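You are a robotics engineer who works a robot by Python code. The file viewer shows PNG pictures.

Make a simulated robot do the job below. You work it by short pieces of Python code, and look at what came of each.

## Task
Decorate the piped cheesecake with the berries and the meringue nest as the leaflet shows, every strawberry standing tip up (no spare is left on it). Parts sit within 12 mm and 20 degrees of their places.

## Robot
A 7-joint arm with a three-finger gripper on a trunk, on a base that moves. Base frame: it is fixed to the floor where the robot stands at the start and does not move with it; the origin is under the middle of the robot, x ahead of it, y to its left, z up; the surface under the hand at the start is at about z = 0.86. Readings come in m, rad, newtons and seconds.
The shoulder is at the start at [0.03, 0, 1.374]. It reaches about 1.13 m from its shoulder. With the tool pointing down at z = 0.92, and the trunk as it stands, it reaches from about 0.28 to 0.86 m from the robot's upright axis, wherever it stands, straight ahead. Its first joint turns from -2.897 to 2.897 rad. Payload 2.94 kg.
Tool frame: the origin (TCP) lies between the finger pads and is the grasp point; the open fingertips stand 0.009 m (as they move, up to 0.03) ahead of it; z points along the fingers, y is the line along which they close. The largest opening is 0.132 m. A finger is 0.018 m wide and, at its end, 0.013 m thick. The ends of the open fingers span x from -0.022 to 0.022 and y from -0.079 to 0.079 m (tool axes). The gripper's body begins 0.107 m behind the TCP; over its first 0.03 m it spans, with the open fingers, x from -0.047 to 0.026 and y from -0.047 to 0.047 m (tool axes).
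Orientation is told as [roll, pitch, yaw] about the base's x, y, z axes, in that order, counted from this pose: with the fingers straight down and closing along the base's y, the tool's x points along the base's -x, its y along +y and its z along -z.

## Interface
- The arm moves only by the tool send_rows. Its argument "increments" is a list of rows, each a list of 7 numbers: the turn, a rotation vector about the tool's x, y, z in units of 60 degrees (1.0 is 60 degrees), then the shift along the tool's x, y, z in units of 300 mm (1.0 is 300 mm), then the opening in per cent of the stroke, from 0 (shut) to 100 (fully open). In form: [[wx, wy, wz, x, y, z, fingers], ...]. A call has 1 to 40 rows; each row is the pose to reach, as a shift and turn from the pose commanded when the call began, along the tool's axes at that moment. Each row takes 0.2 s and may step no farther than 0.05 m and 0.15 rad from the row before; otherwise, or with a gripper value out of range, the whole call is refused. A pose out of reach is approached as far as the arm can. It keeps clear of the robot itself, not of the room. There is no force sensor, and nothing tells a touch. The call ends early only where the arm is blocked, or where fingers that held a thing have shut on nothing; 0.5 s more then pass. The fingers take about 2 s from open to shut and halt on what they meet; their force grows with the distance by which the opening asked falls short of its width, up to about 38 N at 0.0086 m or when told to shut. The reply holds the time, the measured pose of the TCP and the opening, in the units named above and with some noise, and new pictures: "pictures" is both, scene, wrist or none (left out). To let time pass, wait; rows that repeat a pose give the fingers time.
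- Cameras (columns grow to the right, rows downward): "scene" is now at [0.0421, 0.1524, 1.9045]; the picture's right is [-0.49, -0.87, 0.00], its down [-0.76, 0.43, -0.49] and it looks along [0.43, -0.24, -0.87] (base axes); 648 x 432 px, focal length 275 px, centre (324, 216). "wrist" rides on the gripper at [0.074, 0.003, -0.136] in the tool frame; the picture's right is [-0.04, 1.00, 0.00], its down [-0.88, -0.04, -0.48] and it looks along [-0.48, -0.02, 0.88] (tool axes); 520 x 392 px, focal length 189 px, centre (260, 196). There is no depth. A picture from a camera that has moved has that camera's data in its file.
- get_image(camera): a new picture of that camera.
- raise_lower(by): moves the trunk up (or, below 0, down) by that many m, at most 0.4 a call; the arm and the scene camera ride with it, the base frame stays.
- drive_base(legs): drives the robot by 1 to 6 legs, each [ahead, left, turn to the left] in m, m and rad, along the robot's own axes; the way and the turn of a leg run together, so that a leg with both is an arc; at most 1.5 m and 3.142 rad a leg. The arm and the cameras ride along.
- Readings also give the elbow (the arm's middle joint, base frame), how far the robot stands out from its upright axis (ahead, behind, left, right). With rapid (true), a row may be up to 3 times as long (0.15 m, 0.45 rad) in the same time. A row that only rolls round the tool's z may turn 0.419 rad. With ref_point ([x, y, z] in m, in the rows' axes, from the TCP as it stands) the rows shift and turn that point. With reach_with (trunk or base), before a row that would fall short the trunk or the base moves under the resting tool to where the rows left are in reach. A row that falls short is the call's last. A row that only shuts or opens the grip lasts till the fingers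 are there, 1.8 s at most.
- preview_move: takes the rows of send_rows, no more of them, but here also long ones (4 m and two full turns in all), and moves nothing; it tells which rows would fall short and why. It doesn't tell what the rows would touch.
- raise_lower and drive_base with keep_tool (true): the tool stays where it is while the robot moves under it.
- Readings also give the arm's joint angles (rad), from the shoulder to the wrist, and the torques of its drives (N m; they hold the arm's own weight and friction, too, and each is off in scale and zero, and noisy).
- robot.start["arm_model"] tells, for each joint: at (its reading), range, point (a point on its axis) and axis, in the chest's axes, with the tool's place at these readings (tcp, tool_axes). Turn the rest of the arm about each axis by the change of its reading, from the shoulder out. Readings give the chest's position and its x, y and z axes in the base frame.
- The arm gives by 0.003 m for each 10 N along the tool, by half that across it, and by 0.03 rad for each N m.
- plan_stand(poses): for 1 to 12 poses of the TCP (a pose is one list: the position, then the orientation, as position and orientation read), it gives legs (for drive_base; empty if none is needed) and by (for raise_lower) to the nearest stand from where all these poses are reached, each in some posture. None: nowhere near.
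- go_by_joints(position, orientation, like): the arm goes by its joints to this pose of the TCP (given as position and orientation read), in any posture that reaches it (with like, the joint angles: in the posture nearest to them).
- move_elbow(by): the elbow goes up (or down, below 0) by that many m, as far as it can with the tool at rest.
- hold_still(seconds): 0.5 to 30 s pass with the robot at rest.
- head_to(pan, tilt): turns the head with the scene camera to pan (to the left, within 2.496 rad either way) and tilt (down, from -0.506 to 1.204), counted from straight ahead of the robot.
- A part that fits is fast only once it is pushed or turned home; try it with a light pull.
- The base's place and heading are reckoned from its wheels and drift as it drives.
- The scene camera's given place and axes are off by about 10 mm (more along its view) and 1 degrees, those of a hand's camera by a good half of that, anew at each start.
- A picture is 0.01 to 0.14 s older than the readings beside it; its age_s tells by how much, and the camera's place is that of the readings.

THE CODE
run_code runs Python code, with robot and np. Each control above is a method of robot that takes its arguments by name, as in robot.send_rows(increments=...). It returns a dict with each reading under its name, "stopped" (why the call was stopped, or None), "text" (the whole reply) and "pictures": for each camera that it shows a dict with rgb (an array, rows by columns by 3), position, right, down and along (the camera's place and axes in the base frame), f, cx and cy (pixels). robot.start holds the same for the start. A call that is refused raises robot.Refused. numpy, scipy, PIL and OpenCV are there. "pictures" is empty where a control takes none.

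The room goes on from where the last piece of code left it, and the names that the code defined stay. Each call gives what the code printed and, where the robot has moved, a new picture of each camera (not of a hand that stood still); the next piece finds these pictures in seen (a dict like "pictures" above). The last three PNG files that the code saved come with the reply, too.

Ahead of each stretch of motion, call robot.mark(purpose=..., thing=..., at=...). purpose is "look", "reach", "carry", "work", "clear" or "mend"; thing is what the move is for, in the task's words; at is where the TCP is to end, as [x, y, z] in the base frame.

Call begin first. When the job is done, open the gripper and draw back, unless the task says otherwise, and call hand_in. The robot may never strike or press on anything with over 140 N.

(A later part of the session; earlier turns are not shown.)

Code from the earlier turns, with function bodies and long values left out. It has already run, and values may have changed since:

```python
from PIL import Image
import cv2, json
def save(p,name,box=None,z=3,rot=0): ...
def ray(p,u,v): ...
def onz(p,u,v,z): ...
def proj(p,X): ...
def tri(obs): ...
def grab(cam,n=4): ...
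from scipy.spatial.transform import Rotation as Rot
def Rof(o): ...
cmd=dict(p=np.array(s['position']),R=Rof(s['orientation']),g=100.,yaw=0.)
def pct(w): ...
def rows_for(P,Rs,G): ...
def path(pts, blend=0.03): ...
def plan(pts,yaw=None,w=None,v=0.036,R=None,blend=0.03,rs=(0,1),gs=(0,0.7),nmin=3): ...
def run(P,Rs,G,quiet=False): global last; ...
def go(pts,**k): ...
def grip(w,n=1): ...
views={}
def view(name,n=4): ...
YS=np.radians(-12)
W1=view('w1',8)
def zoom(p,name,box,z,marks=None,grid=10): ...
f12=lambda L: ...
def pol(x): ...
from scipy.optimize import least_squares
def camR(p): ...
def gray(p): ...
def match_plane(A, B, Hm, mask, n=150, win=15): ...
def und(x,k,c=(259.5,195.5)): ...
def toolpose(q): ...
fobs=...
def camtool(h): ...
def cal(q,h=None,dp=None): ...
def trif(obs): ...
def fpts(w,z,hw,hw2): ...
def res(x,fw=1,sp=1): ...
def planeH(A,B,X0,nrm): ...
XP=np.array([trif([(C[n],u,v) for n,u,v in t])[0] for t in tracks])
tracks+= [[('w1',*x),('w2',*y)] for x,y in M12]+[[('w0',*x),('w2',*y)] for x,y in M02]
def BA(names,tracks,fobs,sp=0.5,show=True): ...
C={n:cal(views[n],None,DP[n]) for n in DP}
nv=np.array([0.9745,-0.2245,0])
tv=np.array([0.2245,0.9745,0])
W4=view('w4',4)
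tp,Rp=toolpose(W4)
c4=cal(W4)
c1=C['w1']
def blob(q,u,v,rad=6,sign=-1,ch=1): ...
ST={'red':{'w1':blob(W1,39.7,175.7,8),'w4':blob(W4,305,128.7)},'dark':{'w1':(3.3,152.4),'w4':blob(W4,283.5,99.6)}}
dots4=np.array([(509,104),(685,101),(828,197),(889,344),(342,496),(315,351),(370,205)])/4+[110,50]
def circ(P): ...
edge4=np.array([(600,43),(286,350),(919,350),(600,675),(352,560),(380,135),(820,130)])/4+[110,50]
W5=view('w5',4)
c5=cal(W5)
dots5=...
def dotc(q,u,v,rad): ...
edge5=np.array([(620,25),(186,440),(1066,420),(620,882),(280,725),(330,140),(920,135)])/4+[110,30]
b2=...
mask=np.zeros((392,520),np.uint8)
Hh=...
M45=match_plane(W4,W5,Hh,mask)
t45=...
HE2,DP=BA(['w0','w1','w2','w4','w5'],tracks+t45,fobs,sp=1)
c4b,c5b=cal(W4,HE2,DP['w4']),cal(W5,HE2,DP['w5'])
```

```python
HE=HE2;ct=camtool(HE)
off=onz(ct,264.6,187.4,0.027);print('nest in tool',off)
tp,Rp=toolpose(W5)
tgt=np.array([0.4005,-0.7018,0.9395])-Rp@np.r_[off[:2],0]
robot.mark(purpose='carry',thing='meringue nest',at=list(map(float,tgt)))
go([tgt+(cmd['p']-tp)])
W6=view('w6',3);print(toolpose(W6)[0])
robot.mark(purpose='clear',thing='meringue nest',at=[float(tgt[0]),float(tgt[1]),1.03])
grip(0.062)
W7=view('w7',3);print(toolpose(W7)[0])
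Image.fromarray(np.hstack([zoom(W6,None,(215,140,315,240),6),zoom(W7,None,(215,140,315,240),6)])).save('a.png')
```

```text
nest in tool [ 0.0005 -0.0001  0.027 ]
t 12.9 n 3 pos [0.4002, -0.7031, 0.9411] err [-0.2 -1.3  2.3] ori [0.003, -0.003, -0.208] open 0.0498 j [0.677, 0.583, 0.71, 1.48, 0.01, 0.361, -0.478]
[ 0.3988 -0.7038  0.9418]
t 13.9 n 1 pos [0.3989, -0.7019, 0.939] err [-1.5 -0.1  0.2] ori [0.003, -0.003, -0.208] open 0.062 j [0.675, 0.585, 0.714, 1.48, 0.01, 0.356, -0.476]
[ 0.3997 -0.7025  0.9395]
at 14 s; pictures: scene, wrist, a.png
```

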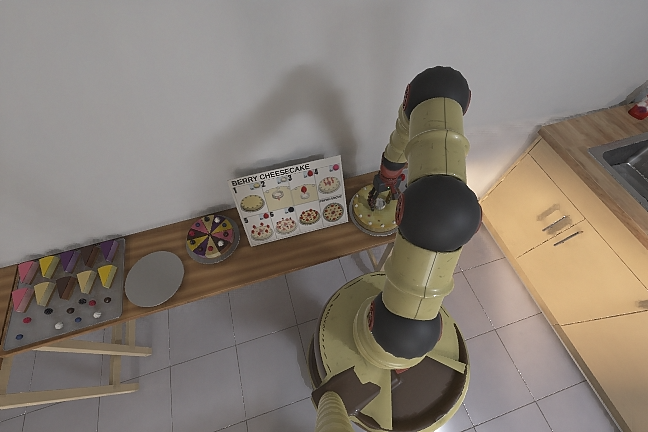

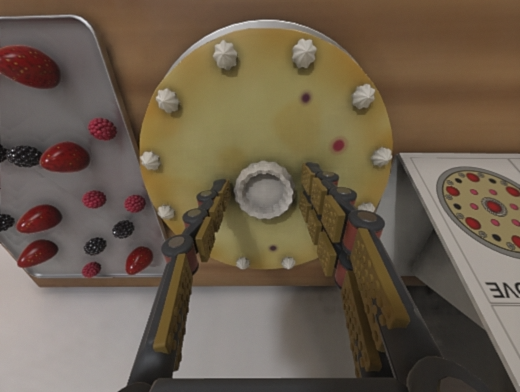

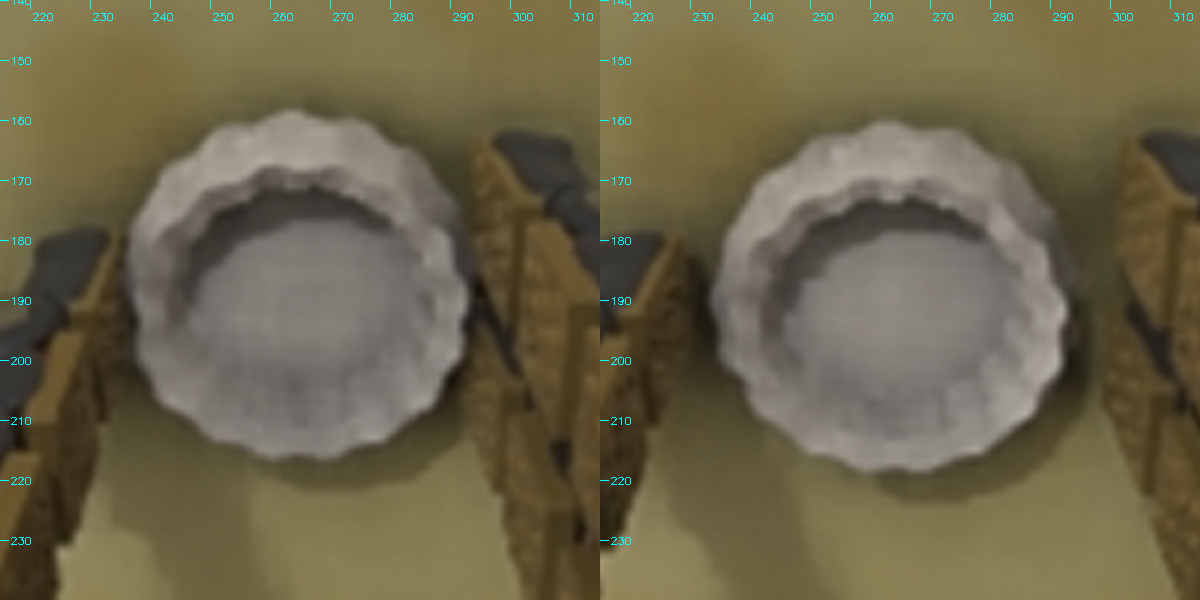

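```python
ZC=0.908
c4=cal(W4,None,DP['w4']);c5=cal(W5,None,DP['w5']);c7=cal(W7)
px={'S1':(575,203),'S2':(268,263),'S3':(168,430),'S4':(646,492),'S5':(518,716),'S6':(487,853),'S7':(850,882),
'R1':(403,149),'R2':(771,398),'R3':(334,605),'R4':(712,646),'R5':(851,662),'R6':(665,928),
'B1':(62,217),'B2':(382,478),'B3':(501,489),'B4':(361,737),'B5':(801,762),'B6':(692,829)}
B={}
for k,p in px.items():
    u,v=np.array(p)/5+[0,40];B[k]=onz(c4,u,v,0.88 if k[0]=='S' else 0.872);print(k,B[k],'n,t',round(B[k]@nv,3),round(B[k]@tv,3))
for u,v in[(150,52),(194,232),(89,233),(0,53),(0,90),(89,243),(300,242)]:
    X=onz(c4,u,v,0.864);print(X@nv,X@tv)
zoom(W5,'a.png',(0,20,200,280),4,marks=[proj(c5,x) for x in B.values()])
zoom(W7,'b.png',(0,20,200,290),4,marks=[proj(c7,x) for x in B.values()])
```

```text
S1 [ 0.267  -0.8643  0.88  ] n,t 0.454 -0.782
S2 [ 0.2596 -0.9527  0.88  ] n,t 0.467 -0.87
S3 [ 0.2888 -1.0126  0.88  ] n,t 0.509 -0.922
S4 [ 0.3371 -0.8873  0.88  ] n,t 0.528 -0.789
S5 [ 0.3927 -0.9701  0.88  ] n,t 0.6 -0.857
S6 [ 0.4381 -1.0152  0.88  ] n,t 0.655 -0.891
S7 [ 0.4805 -0.8923  0.88  ] n,t 0.669 -0.762
R1 [ 0.244  -0.9061  0.872 ] n,t 0.441 -0.828
R2 [ 0.3221 -0.8424  0.872 ] n,t 0.503 -0.749
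R3 [ 0.3457 -1.0119  0.872 ] n,t 0.564 -0.909
R4 [ 0.3872 -0.8995  0.872 ] n,t 0.579 -0.79
R5 [ 0.4032 -0.8572  0.872 ] n,t 0.585 -0.745
R6 [ 0.4881 -0.9786  0.872 ] n,t 0.695 -0.844
B1 [ 0.2353 -1.0064  0.872 ] n,t 0.455 -0.928
B2 [ 0.3148 -0.9691  0.872 ] n,t 0.524 -0.874
B3 [ 0.3262 -0.9358  0.872 ] n,t 0.528 -0.839
B4 [ 0.3888 -1.0368  0.872 ] n,t 0.612 -0.923
B5 [ 0.4337 -0.8916  0.872 ] n,t 0.623 -0.771
B6 [ 0.4497 -0.944   0.872 ] n,t 0.65 -0.819
0.4224225001694736 -0.7355210203568131
0.7185351377055464 -0.7312043286783395
0.719775444102362 -0.948229494568259
0.4209305447879817 -0.9314581639639636
0.4626365856258879 -0.9597564532269589
0.7468491380739596 -0.9603444477680301
0.74662500858934 -0.5129747829795392
at 14 s; pictures: a.png, b.png
```

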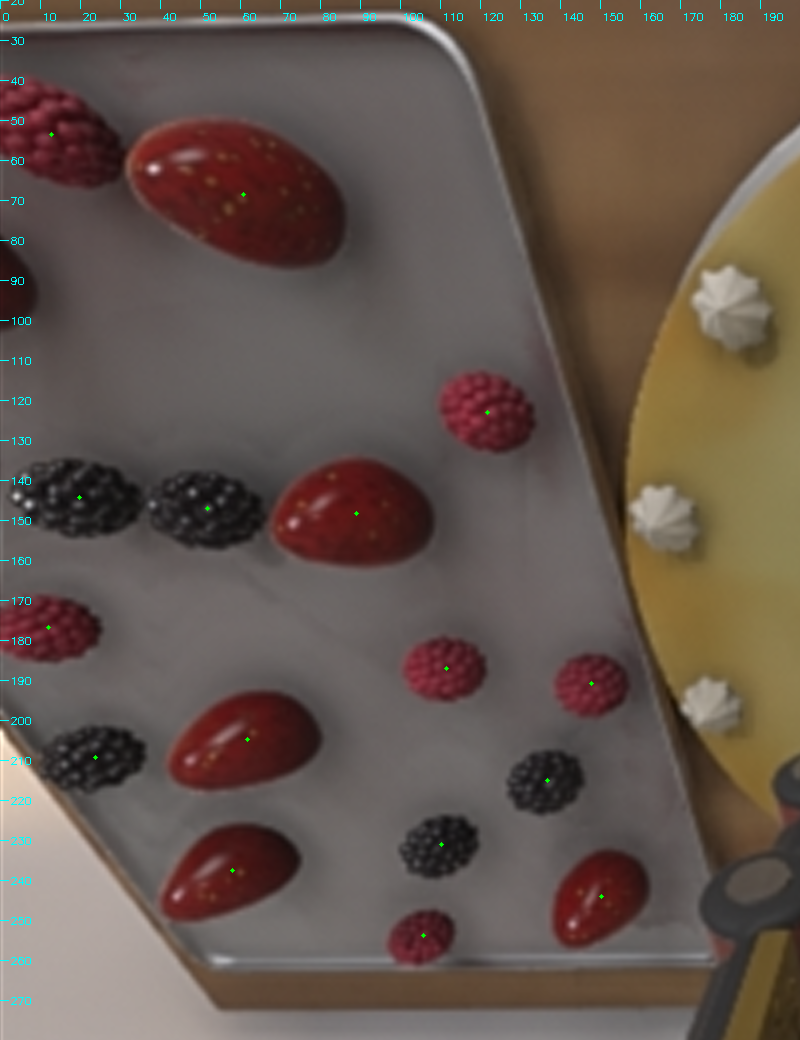

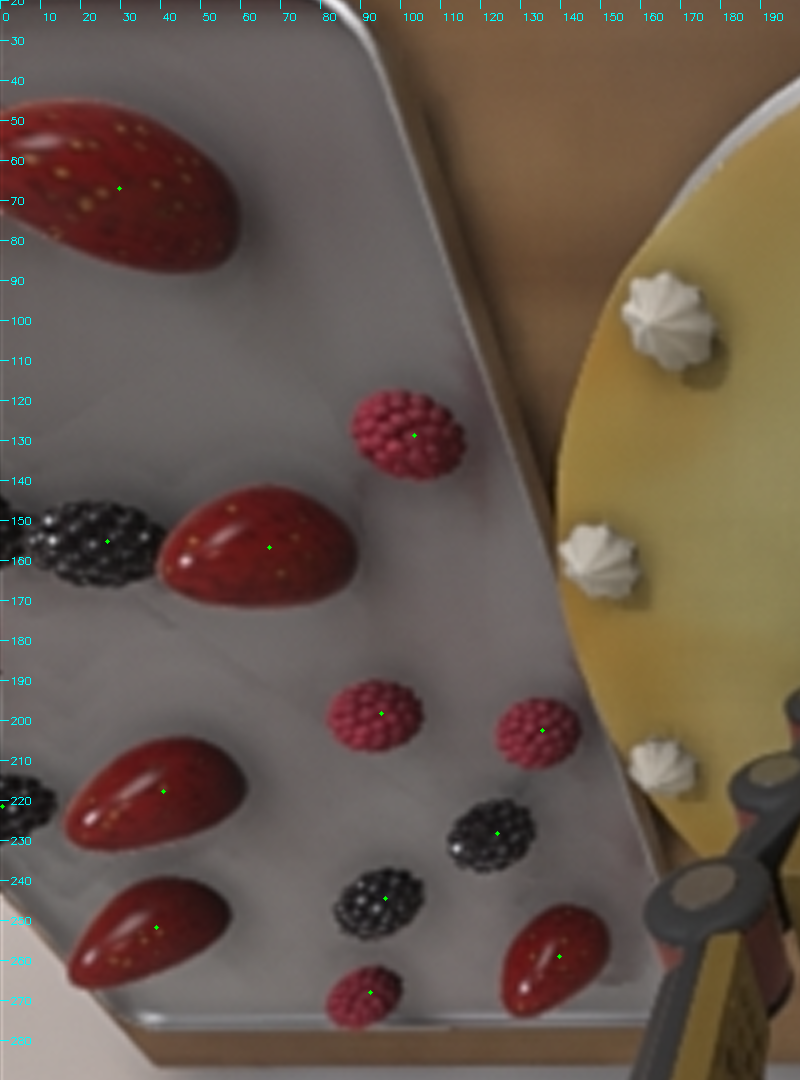

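```python
def onx(p,u,v,x):
    o_,d=ray(p,u,v);return o_+d*(x-o_[0])/d[0]
for n,p in dict(tipout=(270,297),tipout2=(238,315),k1=(132,397),k2=(42,525),pad1=(268,378),pad2=(205,490),pad3=(115,655)).items():
    X=onx(ct,*(np.array(p)/6+[170,130]),0.009);print(n,'T',-X[1]-0.034,'h',0.029-X[2])
for n,p in dict(tipout=(900,197),k1=(1040,282),k2=(1155,400)).items():
    X=onx(ct,*(np.array(p)/6+[170,130]),0.022);print(n,'T',X[1]-0.034,'h',0.029-X[2])
def softmask(q,kind):
    a=q['rgb'].astype(float)
    if kind in 'SR':
        return np.clip(((a[...,0]-a[...,1])/(a[...,0]+a[...,1]+1)-0.12)/0.2,0,1)
    g=cv2.morphologyEx(a.max(2).astype(np.float32),cv2.MORPH_OPEN,np.ones((3,3)))
    return np.clip((88-g)/30,0,1)*(a[...,0]-a[...,1]<15)
def contour(q,c,X,kind,rmax):
    m=softmask(q,kind).astype(np.float32);u,v=proj(c,X);pts=[]
    for a_ in np.radians(np.arange(0,360,10)):
        rr=np.arange(2,rmax,0.1);xs=(u+rr*np.cos(a_)).astype(np.float32);ys=(v+rr*np.sin(a_)).astype(np.float32)
        val=cv2.remap(m,xs[None],ys[None],cv2.INTER_LINEAR,borderValue=1)[0]
        i=np.argmax(val<0.5)
        if i>0 and xs[i]>1: pts.append((xs[i],ys[i]))
    return np.array(pts,float)
from scipy.spatial import ConvexHull
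def prof(sh):
    R,hl,hu,e=sh  # radius, lower half-height, upper height, exponent; heights from the widest place
    a_=np.linspace(-np.pi/2,0,8);t=np.sin(np.linspace(0,np.pi/2,14)[1:])
    return np.r_[hl*np.sin(a_),hu*t],np.r_[R*np.cos(a_),R*np.clip(1-t**2,0,1)**e]
AA=np.radians(np.arange(0,360,15))
def sil(c,X,sh):
    h,r=prof(sh);P=np.stack([X[0]+np.outer(r,np.cos(AA)),X[1]+np.outer(r,np.sin(AA)),X[2]+h[:,None]+0*AA],-1).reshape(-1,3)
    return ConvexHull(proj(c,P))
def sdist(hull,pts): return (pts@hull.equations[:,:2].T+hull.equations[:,2]).max(1)
SH={}
for kind,ids,sh0,z0 in(('S',['S1','S4','S5','S6','S7'],[0.015,0.013,0.026,0.6],0.876),('R',['R2','R4','R5','R6'],[0.0095,0.009,0.01,0.5],0.872),('B',['B3','B5','B6'],[0.0095,0.01,0.012,0.5],0.873)):
    obs=[(i,c,contour(q,c,B[k],kind,45 if kind=='S' else 18)) for i,k in enumerate(ids) for q,c in((W4,c4),(W5,c5),(W7,c7))]
    def rs(x): return np.concatenate([sdist(sil(c,[x[5+2*i],x[6+2*i],x[4]],x[:4]),p) for i,c,p in obs]+[[(x[3]-sh0[3])/(0.1 if kind=='S' else 0.001)]])
    o=least_squares(rs,np.r_[sh0,z0,np.concatenate([B[k][:2] for k in ids])],x_scale=np.r_[[0.001]*3,0.1,[0.001]*(1+2*len(ids))],loss='soft_l1',f_scale=0.5,diff_step=1e-5)
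    SH[kind]=(o.x[:4],o.x[4]);print(kind,o.x[:5],'rms',np.sqrt((o.fun**2).mean()),[np.round((o.x[5+2*i:7+2*i]-B[k][:2])*1000,1) for i,k in enumerate(ids)])
zoom(W1,'a.png',(165,265,330,365),7)
zoom(W7,'b.png',(200,30,400,180),6)
```

```text
tipout T 0.008406305059933311 h 0.0017206823329149086
tipout2 T 0.011572223342045787 h 0.0076702791151162415
k1 T 0.018855447857612964 h 0.0308363790190276
k2 T 0.019357694434679634 h 0.05737219070924102
pad1 T 0.0032839131019373746 h 0.026739436366047146
pad2 T 0.004489179616006422 h 0.05164215489464902
pad3 T 0.005466162038035918 h 0.07683923392175836
tipout T 0.01079404622089808 h 0.0036074924906618518
k1 T 0.018256526376078455 h 0.03312645099066418
k2 T 0.018305149607373603 h 0.06024602776127411
S [0.0138 0.0085 0.0297 0.6877 0.8737] rms 2.446950730657667 [array([0.1, 0.2]), array([ 0.4, -0.8]), array([0.7, 0.5]), array([-0.,  0.]), array([-0.3, -0.1])]
R [0.0098 0.0101 0.0106 0.5    0.8766] rms 0.28847547731760725 [array([0.1, 2.8]), array([-1.1,  3.3]), array([-1.2,  2.9]), array([-2.3,  4.1])]
B [0.0106 0.0134 0.0118 0.5    0.8769] rms 0.7751793191628473 [array([0.2, 5. ]), array([-2. ,  4.2]), array([-1.7,  4.3])]
at 14 s; pictures: a.png, b.png
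```

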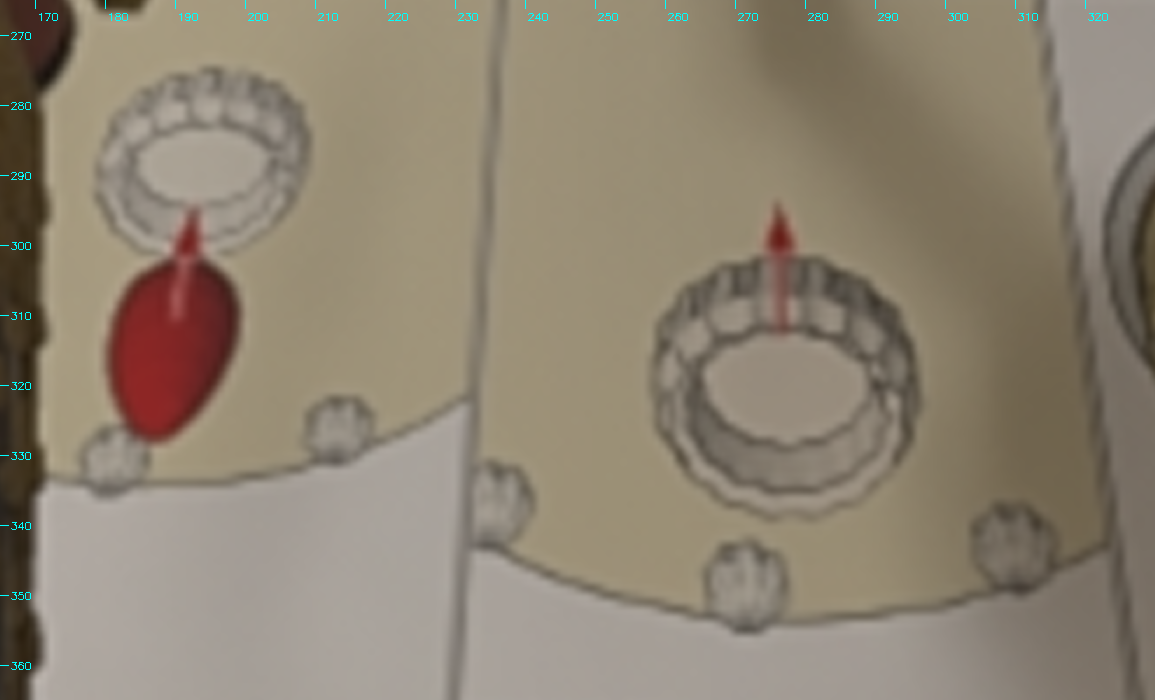

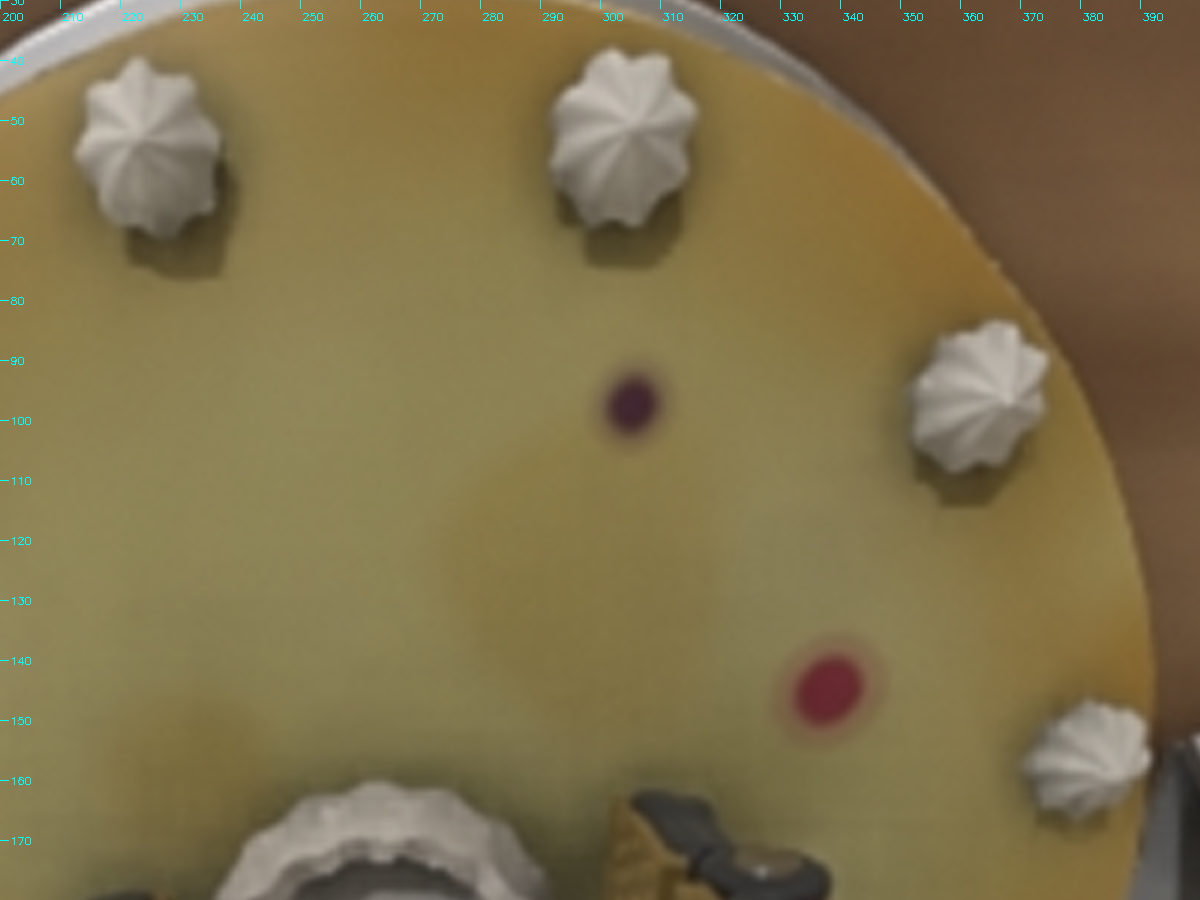

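```python
def softmask(q,kind):
    a=q['rgb'].astype(float)
    if kind in 'SR':
        m=np.clip(((a[...,0]-a[...,1])/(a[...,0]+a[...,1]+1)-0.14)/0.2,0,1)
    else:
        m=np.clip((88-a.max(2))/30,0,1)*(a[...,0]-a[...,1]<15)
    from scipy.ndimage import binary_fill_holes,binary_erosion,binary_closing
    f=binary_erosion(binary_fill_holes(binary_closing(m>0.5,np.ones((3,3)))))
    return np.maximum(m,f)
def fitshape(kind,ids,sh0,z0,vs):
    obs=[(i,c,contour(q,c,B[k],kind,45 if kind=='S' else 20)) for i,k in enumerate(ids) for q,c in vs]
    obs=[o_ for o_ in obs if len(o_[2])>10]
    sc=np.r_[[0.001]*3,0.1,[0.001]*(1+2*len(ids))];x0=np.r_[sh0,z0,np.concatenate([B[k][:2] for k in ids])]
    def rs(y):
        x=x0+y*sc
        return np.concatenate([sdist(sil(c,[x[5+2*i],x[6+2*i],x[4]],x[:4]),p) for i,c,p in obs]+[[(x[3]-sh0[3])/(0.1 if kind=='S' else 0.001)]])
    o=least_squares(rs,0*x0,loss='cauchy',f_scale=0.6);x=x0+o.x*sc
    print(kind,x[:5],'med',np.median(np.abs(o.fun)),{k:np.round((x[5+2*i:7+2*i]-B[k][:2])*1000,1) for i,k in enumerate(ids)})
    return x
x=fitshape('S',['S1','S4','S5','S6','S7'],[0.015,0.013,0.026,0.6],0.876,((W4,c4),(W5,c5),(W7,c7)));SH['S']=(x[:4],x[4])
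for v_,xx in((158.3,0.0265),(216.7,-0.0245),(168,0.0225),(172.5,0.0195),(202,-0.0185)): print(v_,onx(ct,264,v_,xx))
def Tf(h): return np.interp(h,[0,0.008,0.02,0.026,0.07,0.11],[0.011,0.013,0.013,0.019,0.02,0.025])
def clear1(P,yaw,w,ztip,obst):
    R=Rof([0,0,yaw]);best=(1,None)
    for name,(c,zs,rs) in obst.items():
        d=R.T@np.r_[np.array(c[:2])-P[:2],0]
        if np.hypot(d[0],d[1])>max(rs)+0.08: continue
        if zs[-1]<ztip-0.002: continue
        z=np.linspace(max(ztip-0.002,zs[0]),zs[-1],8);r=np.interp(z,zs,rs);T=Tf(z-ztip)
        for hx,sg in((0.009,-1),(0.022,1)):
            y=sg*d[1];dx=max(abs(d[0])-hx,0);dy=np.maximum(np.maximum(w/2-y,y-w/2-T),0)
            g=(np.hypot(dx,dy)-r).min()
            if g<best[0]:best=(g,name)
    return best
SHP={'S':([0,0.011,0.02,0.03,0.039],[0.009,0.015,0.014,0.01,0.003]),'R':([0,0.01,0.016,0.02],[0.006,0.01,0.0085,0.003]),'B':([0,0.011,0.018,0.023],[0.006,0.0103,0.0085,0.003]),'D':([0,0.004,0.009,0.013],[0.008,0.008,0.005,0.001]),'N':([0,0.018],[0.0265,0.026])}
def ob(kind,c,z0): return (c,np.array(SHP[kind][0])+z0,SHP[kind][1])
ZT=0.864;CC=np.array([0.4,-0.7016,ZC]);A0=np.radians(2.3)
pol2=lambda r,a:CC+[r*np.cos(a),r*np.sin(a),0]
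cake={f'D{i}':ob('D',pol2(0.098,A0+i*np.pi/6),ZC) for i in range(12)};cake['N']=ob('N',CC,ZC);cake['SC']=ob('S',CC,ZC+0.004)
full=dict(cake);rel=np.arange(0,181,15);print('rel  ',rel)
for kind,r,a0,w,ht in(('R',0.0475,15,0.028,0.004),('S',0.087,-15,0.038,0.007),('B',0.088,15,0.028,0.004)):
    for i in range(6): full[f'{kind}p{i}']=ob(kind,pol2(r,A0+np.radians(a0+60*i)),ZC)
    a_=A0+np.radians(a0)
    print(kind,[round(1000*clear1(pol2(r,a_),a_+np.radians(90+d),w,ZC+ht,{k:v for k,v in full.items() if k!=f'{kind}p0'})[0]) for d in rel])
yaws=np.arange(-180,180,15);print('yaw',yaws)
for k in B:
    obst={j:ob(j[0],B[j],ZT) for j in B if j!=k and not(k[0]=='B' and j[0]!='B')};obst['cake']=(CC,np.array([0.86,0.868,0.869,0.92]),[0.125,0.125,0.112,0.11])
    print(k,[round(1000*min(0.03,clear1(B[k],np.radians(y),0.042 if k[0]=='S' else 0.03,ZT+0.004,obst)[0])) for y in yaws])
```

```text
S [0.0138 0.0101 0.0281 0.6863 0.8756] med 0.201023322439994 {'S1': array([0.2, 0.8]), 'S4': array([ 0.2, -0.1]), 'S5': array([0.1, 1. ]), 'S6': array([-0.6,  1. ]), 'S7': array([-1.2,  0.2])}
158.3 [ 0.0265 -0.0001  0.0271]
216.7 [-0.0245 -0.0013  0.0185]
168 [ 0.0225 -0.0004  0.0157]
172.5 [ 0.0195 -0.0005  0.014 ]
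202 [-0.0185 -0.0009  0.0341]
rel   [  0  15  30  45  60  75  90 105 120 135 150 165 180]
R [-6, -7, -12, -13, -7, -3, 3, 4, 6, -1, -6, -7, -6]
S [5, 5, 2, -4, -7, -7, -7, -7, -7, -7, -7, -2, 4]
B [4, 2, -4, -7, -8, -8, -8, -7, -8, -8, -8, -7, 0]
yaw [-180 -165 -150 -135 -120 -105  -90  -75  -60  -45  -30  -15    0   15
   30   45   60   75   90  105  120  135  150  165]
S1 [-2, 1, 9, 15, 15, 10, 12, 15, 7, 3, 4, 3, 6, 14, 22, 25, 24, 16, 10, 3, -2, 2, 4, 3]
S2 [5, 6, 5, 7, 11, 14, 11, 7, 10, 12, 5, -1, 3, 6, 5, 1, 1, 9, 12, 14, 9, 11, 15, 10]
S3 [9, 17, 17, 10, 7, 9, 9, 3, 1, 5, 7, 5, 0, 4, 11, 4, 5, 9, 9, 6, 4, 6, 7, 6]
S4 [3, 0, 2, 2, 6, 8, 7, 2, 4, 9, 4, -3, 1, 4, 3, -1, 0, 8, 7, 10, 4, -1, 3, 6]
S5 [11, 9, 13, 15, 13, 9, 11, 18, 18, 15, 12, 17, 23, 17, 14, 15, 14, 17, 14, 14, 18, 17, 16, 13]
S6 [17, 17, 14, 15, 14, 16, 10, 9, 9, 9, 13, 12, 11, 9, 13, 15, 11, 4, 5, 9, 9, 6, 4, 10]
S7 [10, 12, 20, 13, 5, 2, 3, 2, 6, 14, 16, 15, 18, 14, 8, 0, -3, 1, 3, 1, -4, 1, 9, 14]
R1 [3, 6, 5, 1, -1, 4, 5, -1, -2, 3, 5, 3, -1, -2, 4, 6, 10, 17, 18, 11, 5, 3, 1, -1]
R2 [2, 4, 3, -1, -3, 3, 5, 2, 2, 6, 10, 6, 3, 2, 3, 4, 9, 9, 12, 12, 9, 6, -1, -3]
R3 [11, 5, 5, 10, 12, 10, 5, 5, 11, 16, 16, 9, 7, 11, 12, 7, 7, 7, 11, 12, 8, 7, 12, 16]
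R4 [6, 10, 12, 6, 1, 5, 7, 5, 0, 2, 4, 8, 5, 0, 2, 2, 6, 8, 7, 2, 2, 7, 7, 8]
R5 [0, 0, 3, 6, 6, 1, 2, 5, -1, -3, -3, 0, 5, 1, -3, -3, -1, 4, 9, 5, 0, 4, 4, 3]
R6 [14, 14, 12, 14, 13, 13, 17, 18, 18, 18, 18, 14, 7, 6, 11, 14, 12, 8, 6, 11, 17, 18, 14, 11]
B1 [30, 30, 30, 30, 30, 30, 30, 30, 30, 30, 30, 30, 30, 30, 30, 30, 30, 30, 30, 30, 30, 30, 30, 30]
B2 [-4, 0, 7, 12, 15, 8, 2, -3, -9, -6, -3, -3, -5, -9, -6, -1, 5, 12, 14, 10, 4, -3, -3, -3]
B3 [-5, -9, -6, -1, 5, 12, 14, 10, 4, -3, -3, -3, -4, 0, 7, 12, 15, 8, 2, -3, -9, -6, -3, -3]
B4 [30, 30, 30, 30, 30, 30, 30, 30, 30, 30, 30, 30, 30, 30, 30, 30, 30, 30, 30, 30, 30, 30, 30, 30]
B5 [14, 17, 15, 11, 9, 14, 20, 25, 30, 29, 22, 17, 15, 17, 16, 16, 21, 27, 30, 27, 21, 16, 10, 10]
B6 [15, 17, 16, 16, 21, 27, 30, 27, 21, 16, 10, 10, 14, 17, 15, 11, 9, 14, 20, 25, 30, 29, 22, 17]
at 14 s; pictures: none, as the robot has not moved
```

```python
cmd['yaw']=YS+0.003
def plan(pts,yaw=None,w=None,v=0.046,tilt=None,blend=0.04,rs=(0,1),gs=(0,0.7),nmin=3):
    # yaw is unwrapped; rs, gs: share of the path over which the hand turns / the fingers move
    y0=cmd['yaw'];y1=y0 if yaw is None else yaw
    t0=cmd.get('tilt',np.zeros(3));t1=t0 if tilt is None else np.array(tilt,float)
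    g1=cmd['g'] if w is None else pct(w)
    Q,L=path([cmd['p']]+list(pts),blend)
    for n in range(nmin,41):
        t=np.arange(1,n+1)/n
        vel=np.minimum(1,np.minimum(np.arange(n)+0.7,np.arange(n)[::-1]+0.45)/3.0);u=np.cumsum(vel)/vel.sum()
        P=np.stack([np.interp(u*L[-1],L,Q[:,k]) for k in range(3)],1)
        ta,tb=np.interp(rs,np.r_[0,u],np.r_[0,t]);x=np.clip((t-ta)/(tb-ta),0,1);ur=0.75*x+0.25*x*x*(3-2*x)
        ug=np.clip((u-gs[0])/(gs[1]-gs[0]),0,1)
        Rs=[Rof([0,0,y0+(y1-y0)*x])@Rot.from_rotvec(t0+(t1-t0)*x).as_matrix() for x in ur]
        st=max(np.linalg.norm(Rot.from_matrix(a.T@b).as_rotvec()) for a,b in zip([cmd['R']]+Rs[:-1],Rs))
        if np.diff(np.r_[0,u]).max()*L[-1]<=v and st<=0.147: break
    if abs(g1-cmd['g'])<12: ug=(ug>=0.5)*1.0
    G=cmd['g']+(g1-cmd['g'])*ug
    return P,Rs,G,y1,t1
def go(pts,**k):
    P,Rs,G,y1,t1=plan(pts,**k)
    r=run(P,Rs,G);cmd['yaw']=y1;cmd['tilt']=t1;return r
def prev(pts,**k):
    P,Rs,G,_,_=plan(pts,**k);return robot.preview_move(increments=rows_for(P,Rs,G))['text']
for k in('R6','S6','B4'):
    print(k,prev([np.r_[B[k][:2],0.99],np.r_[B[k][:2],0.897]]))
def at(P,z): return np.r_[P[0],P[1],z]
robot.mark(purpose='reach',thing='strawberry',at=list(map(float,at(B['S4'],0.91))))
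go([at(cmd['p'],0.995),at(B['S4'],0.995),at(B['S4'],0.955)],yaw=np.radians(-45),w=0.042,rs=(0.15,0.92),gs=(0.2,0.6))
W8=view('w8',3);c8=cal(W8);print(toolpose(W8)[0])
zoom(W8,'a.png',(60,30,440,300),3.2,marks=[proj(c8,x) for x in B.values()],grid=20)
```

```text
R6 every row is in reach
S6 every row is in reach
B4 every row is in reach
t 16.2 n 9 pos [0.3358, -0.8903, 0.9554] err [-1.3 -3.   0.4] ori [0.0, -0.003, -0.785] open 0.0418 j [0.972, 0.733, 0.588, 1.264, 0.009, 0.55, -0.195]
[ 0.337  -0.8902  0.956 ]
at 16 s; pictures: scene, wrist, a.png
```

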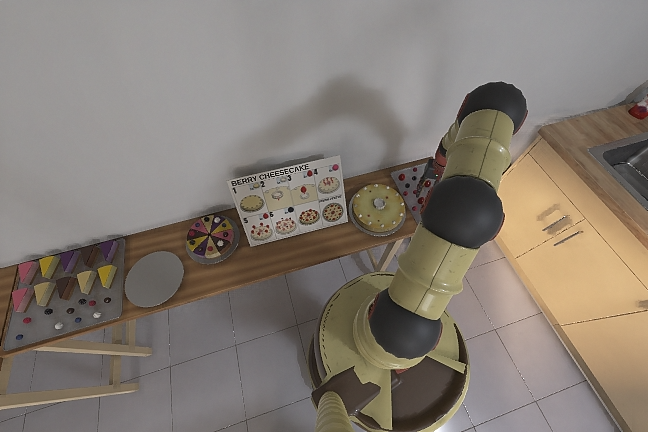

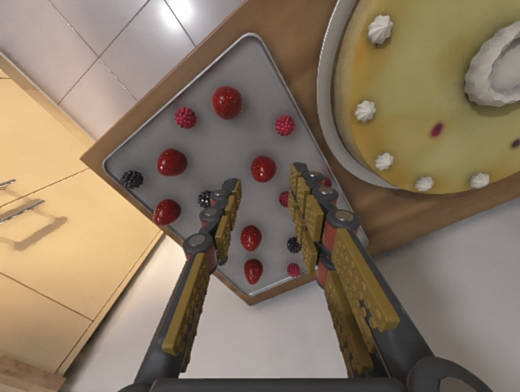

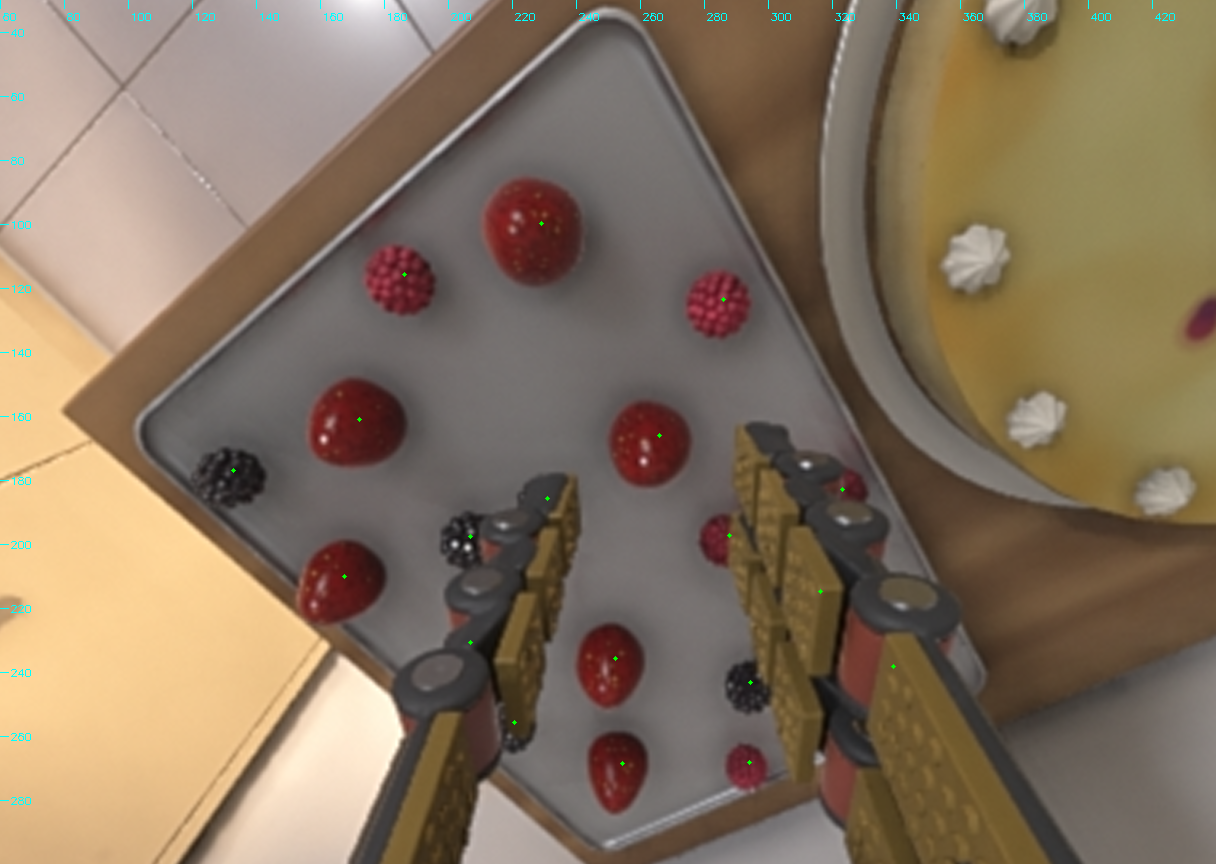

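```python
def fingermask(q):
    w=q['open'];ct=camtool(HE);m=np.zeros((392,520),np.uint8)
    for hx,sg in((0.010,-1),(0.023,1)):
        for (h0,h1,T0,T1) in((-0.001,0.02,0.012,0.014),(0.02,0.085,0.02,0.021),(0.085,0.13,0.025,0.03)):
            P=np.array([(x,sg*(w/2+y),0.03-h) for x in(-hx,hx) for h,T in((h0,T0),(h1,T1)) for y in(-0.001,T)])
            cv2.fillConvexPoly(m,cv2.convexHull(np.round(proj(ct,P)).astype(np.int32)),1)
    return m
def bcontour(q,c,X,kind,tol=4.5):
    sh,z=SH[kind];Xw=np.array(X,float)
    if (Xw-c['position'])@c['along']<0.05: return np.zeros((0,2))
    u,v=proj(c,Xw+[0,0,0.005*(kind=='S')])
    if not(5<u<515 and 5<v<370): return np.zeros((0,2))
    if 'fm' not in q: q['fm']=fingermask(q)
    if q['fm'][int(v),int(u)]: return np.zeros((0,2))
    p=contour(q,c,Xw+[0,0,0.005*(kind=='S')],kind,45 if kind=='S' else 22)
    if len(p)==0: return np.zeros((0,2))
    d=sdist(sil(c,Xw,sh),p);ok=(np.abs(d)<tol)&(q['fm'][np.clip(p[:,1].round().astype(int),0,391),np.clip(p[:,0].round().astype(int),0,519)]==0)
    return p[ok]
def bpix(q,c,X,kind):
    # pixel of the berry's reference point, from its outline
    p=bcontour(q,c,X,kind)
    if len(p)<18: return None
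    hull=sil(c,X,SH[kind][0])
    o=least_squares(lambda d:np.r_[sdist(hull,p-d[:2])-d[2],d[2]*2],[0.1,0.1,0],loss='cauchy',f_scale=0.8)
    return proj(c,X)+o.x[:2]
Bz={k:at(B[k]+([0,0,0] if k[0]=='S' else [-0.001,0.002,0]),0.875) for k in B}
VN=['w4','w5','w7','w8'];CV={n:cal(views[n]) for n in VN}
T2={}
for k in B:
    t=[(n,bpix(views[n],CV[n],Bz[k],k[0])) for n in VN];T2[k]=[(n,*p) for n,p in t if p is not None]
def dotpix(q,c,X):
    if (X-c['position'])@c['along']<0.05: return None
    u,v=proj(c,X);rad=np.linalg.norm(proj(c,X+0.0085*np.stack([np.cos(AA),np.sin(AA),0*AA],1))-[u,v],axis=1).max()+3
    if not(rad<u<519-rad and rad<v<370): return None
    if 'fm' not in q: q['fm']=fingermask(q)
    r_=int(rad*0.6)
    if q['fm'][int(v)-r_:int(v)+r_+1,int(u)-r_:int(u)+r_+1].any(): return None
    return dotc(q,u,v,rad)
for i in range(12):
    t=[(n,dotpix(views[n],CV[n],at(pol2(0.0975,A0+i*np.pi/6),0.911))) for n in VN];T2[f'D{i}']=[(n,*p) for n,p in t if p is not None]
T2['red']=[('w4',*ST['red']['w4']),('w5',*ST['red']['w5']),('w7',*blob(W7,338,145,9))]
T2['dark']=[('w4',*ST['dark']['w4']),('w5',*ST['dark']['w5']),('w7',*blob(W7,305.5,97.5,8))]
T2['p']=[('w4',*ST['p']['w4']),('w8',*blob(W8,436,129.5,12))]
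T2['BR']=[('w4',351.3,136.2),('w5',384.3,144.5)]
T2['corner']=[('w4',88.6,243.2),('w5',54.3,272),('w8',249.5,305)]
T2={k:v for k,v in T2.items() if len(v)>1}
def BA(names,tracks,fobs,sp=1,sig=None):
    fn=list(fobs);sig=sig or [0.2]*len(tracks)
    vi=np.array([names.index(o_[0]) for t in tracks for o_ in t]);ti=np.array([i for i,t in enumerate(tracks) for o_ in t]);uv=np.array([o_[1:] for t in tracks for o_ in t],float);sg=np.array(sig)[ti]
    def core(x):
        h=x[:7];dp=x[9:9+6*len(names)].reshape(-1,6)
        C=[cal(views[n],h,d) for n,d in zip(names,dp)];O=np.array([c['position'] for c in C])[vi];Rr=np.array([camR(c) for c in C])[vi];f=C[0]['f']
        d=np.einsum('nij,nj->ni',Rr,np.c_[(uv-[259.5,195.5])/f,np.ones(len(uv))]);d/=np.linalg.norm(d,axis=1)[:,None]
        M=np.eye(3)-d[:,:,None]*d[:,None];A=np.zeros((len(tracks),3,3));b_=np.zeros((len(tracks),3));np.add.at(A,ti,M);np.add.at(b_,ti,np.einsum('nij,nj->ni',M,O))
        X=np.linalg.solve(A,b_[...,None])[...,0];y=np.einsum('nji,nj->ni',Rr,X[ti]-O)
        return X,f*y[:,:2]/y[:,2:]+[259.5,195.5]-uv,dp
    def res(x):
        X,e,dp=core(x);h=x[:7];zs=x[9+6*len(names):];r=[(e/sg[:,None]).ravel()];c=camtool(h)
        for n,z in zip(fn,zs): r.append((proj(c,fpts(fobs[n][0],z,x[7],x[8]))-fobs[n][1]).ravel()/0.7)
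        r+=[[(zs[0]-0.009)/0.0005],h[:3]/[0.005,0.005,0.01],h[3:6]/0.01,[h[6]/0.005],(dp/np.array([0.0005]*3+[0.001]*3)/sp).ravel()]
        return np.concatenate(r)
    o=least_squares(res,np.r_[HE,0.0073,0.008,np.zeros(6*len(names)),[0.009]+[0.028]*(len(fn)-1)],x_scale=0.01,loss='soft_l1',f_scale=2)
    X,e,dp=core(o.x)
    print('cost',o.cost,len(o.fun),'HE',o.x[:9],'\ndp',np.round(dp*1000,1),'\nztip',o.x[9+6*len(names):])
    return o.x[:7],dict(zip(names,dp)),X,[np.abs(e[ti==i]).max() for i in range(len(tracks))]
tr=list(T2.values())+tracks+t45[:-9]
HE2,DP,X,E=BA(['w0','w1','w2']+VN,tr,fobs,sig=[0.35]*len(T2)+[0.2]*(len(tr)-len(T2)))
for (k,t),x,e in zip(T2.items(),X,E): print(k,[o_[0] for o_ in t],x,round(e,2))
```

```text
cost 168.83929922565935 866 HE [-0.0044 -0.0061  0.0131  0.0011 -0.     -0.017   0.0036  0.0072  0.0082] 
dp [[ 0.4  0.2 -0.1  0.5 -1.   0.5]
 [-0.3 -0.3 -0.3  0.   0.4 -0.7]
 [-0.   0.1  0.4 -0.4  0.4  0.3]
 [ 0.2  0.1  0.9 -0.6 -0.6 -0.1]
 [ 0.  -1.3 -0.   0.8  0.4  0.3]
 [-0.1  0.1 -1.5 -1.   0.   0.3]
 [-0.1  0.6  0.2  0.9  0.1 -0.2]] 
ztip [0.0089 0.0264 0.0291]
S1 ['w4', 'w5', 'w7', 'w8'] [ 0.2657 -0.8685  0.8702] 0.19
S2 ['w4', 'w8'] [ 0.2589 -0.9584  0.8691] 0.06
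S3 ['w4', 'w8'] [ 0.2891 -1.0202  0.8691] 0.17
S4 ['w4', 'w5', 'w7', 'w8'] [ 0.3378 -0.8926  0.8704] 0.25
S5 ['w4', 'w5', 'w7', 'w8'] [ 0.3948 -0.9765  0.87  ] 0.24
S6 ['w4', 'w5', 'w7', 'w8'] [ 0.4403 -1.0211  0.8708] 0.32
S7 ['w4', 'w5'] [ 0.4832 -0.8973  0.8699] 0.08
R1 ['w4', 'w5', 'w8'] [ 0.2435 -0.9086  0.8706] 0.06
R2 ['w4', 'w5', 'w7', 'w8'] [ 0.3221 -0.844   0.8709] 0.16
R3 ['w4', 'w5'] [ 0.3464 -1.0162  0.8701] 0.01
R4 ['w4', 'w5', 'w7'] [ 0.3881 -0.9028  0.8697] 0.1
R5 ['w4', 'w5', 'w7'] [ 0.4043 -0.8596  0.8696] 0.15
R6 ['w4', 'w5', 'w7', 'w8'] [ 0.4895 -0.9807  0.8714] 0.19
B1 ['w4', 'w8'] [ 0.2348 -1.014   0.867 ] 0.06
B2 ['w4', 'w5'] [ 0.3155 -0.9695  0.8722] 0.07
B3 ['w4', 'w5', 'w7'] [ 0.3267 -0.9373  0.8716] 0.24
B4 ['w4', 'w5'] [ 0.3898 -1.0386  0.8717] 0.12
B5 ['w4', 'w5', 'w7'] [ 0.4351 -0.8938  0.8697] 0.12
B6 ['w4', 'w5', 'w7'] [ 0.451  -0.9457  0.8714] 0.13
D0 ['w4', 'w5', 'w7'] [ 0.4851 -0.6981  0.9219] 1.39
D3 ['w4', 'w5', 'w7'] [ 0.3945 -0.6044  0.9124] 1.27
D4 ['w4', 'w5', 'w7'] [ 0.3484 -0.6108  0.8884] 0.9
D5 ['w4', 'w5', 'w7'] [ 0.3111 -0.6549  0.8983] 0.22
D6 ['w4', 'w5', 'w7'] [ 0.2978 -0.7083  0.895 ] 0.19
D7 ['w4', 'w5', 'w7', 'w8'] [ 0.3157 -0.7561  0.9093] 2.25
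D8 ['w4', 'w5', 'w7', 'w8'] [ 0.3537 -0.7904  0.9102] 1.87
D9 ['w4', 'w5', 'w7', 'w8'] [ 0.4032 -0.8018  0.9114] 1.61
D11 ['w4', 'w5', 'w7', 'w8'] [ 0.4865 -0.7474  0.9098] 3.35
red ['w4', 'w5', 'w7'] [ 0.3802 -0.6356  0.901 ] 0.3
dark ['w4', 'w5', 'w7'] [ 0.3389 -0.6577  0.9018] 0.41
p ['w4', 'w8'] [ 0.4141 -0.7547  0.9051] 0.12
BR ['w4', 'w5'] [ 0.4192 -0.5563  0.8529] 0.09
corner ['w4', 'w5', 'w8'] [ 0.5168 -1.114   0.8582] 0.21
at 16 s; pictures: none, as the robot has not moved
```

```python
def dotc(q,u,v,rad):
    a=q['rgb'];w0=a[...,2]/(a[...,1]+1)
    yy,xx=np.mgrid[:392,:520]
    for i in range(3):
        rr=np.hypot(xx-u,yy-v);hi=np.median(w0[rr<rad*0.35]);lo=np.percentile(w0[(rr>rad)&(rr<rad+3)],35)
        br=np.median(a[...,0][rr<rad*0.35])
        w=np.clip(((w0-lo)/(hi-lo)-0.35)/0.3,0,1)*(rr<rad)*(a[...,0]>br*0.55)*(a[...,0]>a[...,2]*1.06)
        u,v=(w*xx).sum()/w.sum(),(w*yy).sum()/w.sum()
    return u,v
for k in list(T2):
    if k[0]=='D': del T2[k]
d8=np.array([(976,258),(1036,419),(1164,490),(1021,10)])/3.2+[60,30]
T2['D8']=[('w4',*dots4[5]),('w5',*dots5[5]),('w8',*d8[0])];T2['D9']=[('w4',*dots4[4]),('w5',*dots5[4]),('w8',*d8[1])]
d7=np.array([(150,148),(623,137),(978,396),(1087,754)])/6+[200,30]
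for i,k in enumerate(['D6','D5','D4','D3']): T2[k]=[('w4',*dots4[i]),('w5',*dots5[i]),('w7',*d7[i])]
tr=list(T2.values())+tracks+t45[:-9]
HE,DP,X,E=BA(['w0','w1','w2']+VN,tr,fobs,sig=[0.3]*len(T2)+[0.2]*(len(tr)-len(T2)))
for (k,t),x,e in zip(T2.items(),X,E):
    print(k,len(t),x,round(e,2))
    if k in B: Bz[k]=x
CV={n:cal(views[n],None,DP[n]) for n in VN}
print(circ(np.array([onz(CV['w5'],u,v,0.91) for u,v in dots5])))
NC=onz(CV['w7'],263.6,189.3,0.915);print('nest',NC)
ring=lambda c,r,z:np.stack([c[0]+r*np.cos(AA),c[1]+r*np.sin(AA),z+0*AA],1)
mk=lambda c:[(*p,(0,255,0)) for p in proj(c,ring(NC,0.026,0.906))]+[(*p,(255,0,0)) for p in proj(c,ring(NC,0.022,0.924))]
Image.fromarray(np.hstack([zoom(W8,None,(440,10,540,120),7,marks=mk(CV['w8'])),zoom(W7,None,(220,135,310,245),7,marks=mk(CV['w7']))])).save('a.png')
```

```text
cost 45.15141462476043 840 HE [-0.0042 -0.0064  0.0136 -0.0008 -0.0007 -0.0167  0.0007  0.0072  0.0082] 
dp [[ 0.4  0.3 -0.1  0.3 -0.9  0.5]
 [-0.3 -0.4 -0.3  0.1  0.3 -0.8]
 [-0.   0.   0.5 -0.3  0.3  0.3]
 [-0.1  0.2  0.5 -0.9 -0.5  0.6]
 [-0.  -1.  -0.  -0.4  0.5  0.7]
 [ 0.3  0.2 -0.3  0.9  0.1 -0.7]
 [-0.2  0.4 -0.2  0.3 -0.  -0.3]] 
ztip [0.0089 0.0263 0.029 ]
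S1 4 [ 0.2657 -0.8687  0.8701] 0.17
S2 2 [ 0.2588 -0.9585  0.8692] 0.09
S3 2 [ 0.289  -1.0205  0.8692] 0.17
S4 4 [ 0.3378 -0.8928  0.8706] 0.04
S5 4 [ 0.3946 -0.9765  0.8707] 0.13
S6 4 [ 0.4401 -1.0212  0.8716] 0.2
S7 2 [ 0.4826 -0.8966  0.8715] 0.01
R1 3 [ 0.2435 -0.9088  0.8705] 0.05
R2 4 [ 0.3221 -0.8443  0.8708] 0.2
R3 2 [ 0.3463 -1.0153  0.8714] 0.05
R4 3 [ 0.3878 -0.9018  0.8714] 0.07
R5 3 [ 0.4038 -0.8585  0.8717] 0.09
R6 4 [ 0.4894 -0.9809  0.8722] 0.16
B1 2 [ 0.2346 -1.0144  0.8669] 0.07
B2 2 [ 0.3154 -0.9692  0.873 ] 0.01
B3 3 [ 0.3266 -0.9367  0.8726] 0.25
B4 2 [ 0.3895 -1.0375  0.8733] 0.06
B5 3 [ 0.4344 -0.8925  0.8719] 0.03
B6 3 [ 0.4503 -0.9444  0.8734] 0.08
red 3 [ 0.379  -0.6369  0.9065] 0.09
dark 3 [ 0.3387 -0.6585  0.9076] 0.1
p 2 [ 0.4141 -0.755   0.9045] 0.06
BR 2 [ 0.4186 -0.5572  0.8545] 0.14
corner 3 [ 0.5167 -1.1145  0.8591] 0.28
D8 3 [ 0.3544 -0.7903  0.9079] 0.3
D9 3 [ 0.4046 -0.8016  0.9081] 0.21
D6 3 [ 0.3022 -0.7061  0.9117] 0.19
D5 3 [ 0.3132 -0.6572  0.9124] 0.18
D4 3 [ 0.3474 -0.6188  0.9082] 0.26
D3 3 [ 0.3968 -0.6023  0.9056] 0.39
(array([ 0.3999, -0.7023]), np.float64(0.0980916099308282), array([ 0.0001,  0.0001,  0.0001, -0.0001,  0.    , -0.    , -0.0002,
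       -0.0002,  0.0002, -0.    ]), array([-177.6835,  152.3473,  122.4709,   92.6195,  -87.7837, -117.7091,
       -147.6786,   62.6875,    2.5254,  -27.4544]))
nest [ 0.3997 -0.7033  0.915 ]
at 16 s; pictures: a.png
```

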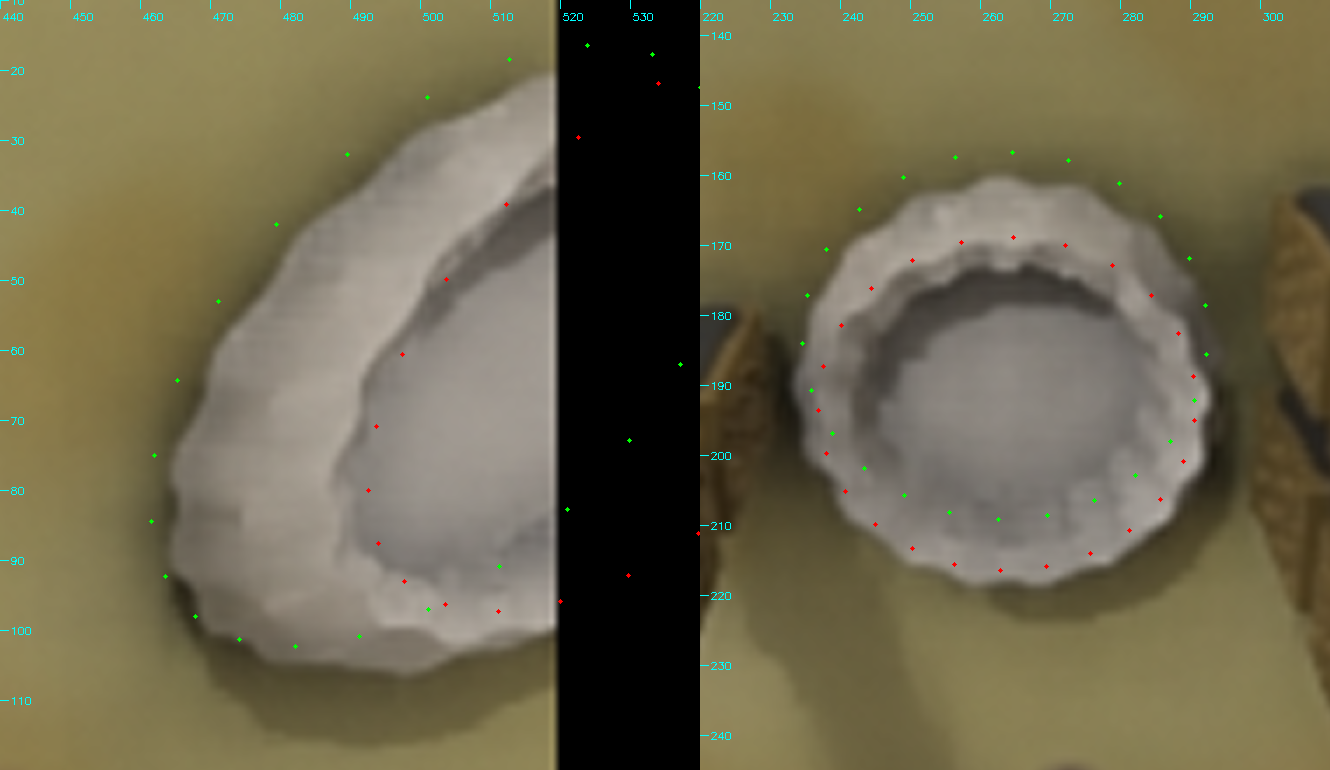

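```python
ZT=0.8615;ZC=0.9065;CC=np.array([0.4,-0.7022,ZC]);A0=np.radians(2.45)
def offs(q): 
    tp=0.6*toolpose(q)[0]+0.4*q['tcp'];return q['cmd']['p']-tp
P=at(Bz['S4'],0.9058)
robot.mark(purpose='reach',thing='strawberry',at=list(map(float,P)))
of=offs(W8);print(of)
go([at(P+of,0.935),P+of])
grip(0.024)
W9=view('w9',3);print(toolpose(W9)[0],P)
zoom(W9,'a.png',(205,135,325,245),8)
```

```text
[ 0.0006  0.0029 -0.0008]
t 17.1 n 3 pos [0.3393, -0.8895, 0.9049] err [ 0.9  0.4 -0.1] ori [0.0, -0.003, -0.785] open 0.0418 j [0.967, 0.831, 0.595, 1.203, 0.009, 0.504, -0.19]
t 18.7 n 1 pos [0.3391, -0.8876, 0.9041] err [ 0.7  2.3 -0.9] ori [0.002, -0.001, -0.783] open 0.0297 j [0.967, 0.834, 0.595, 1.201, 0.007, 0.508, -0.188]
[ 0.3396 -0.8891  0.9052] [ 0.3378 -0.8928  0.9058]
at 19 s; pictures: scene, wrist, a.png
```

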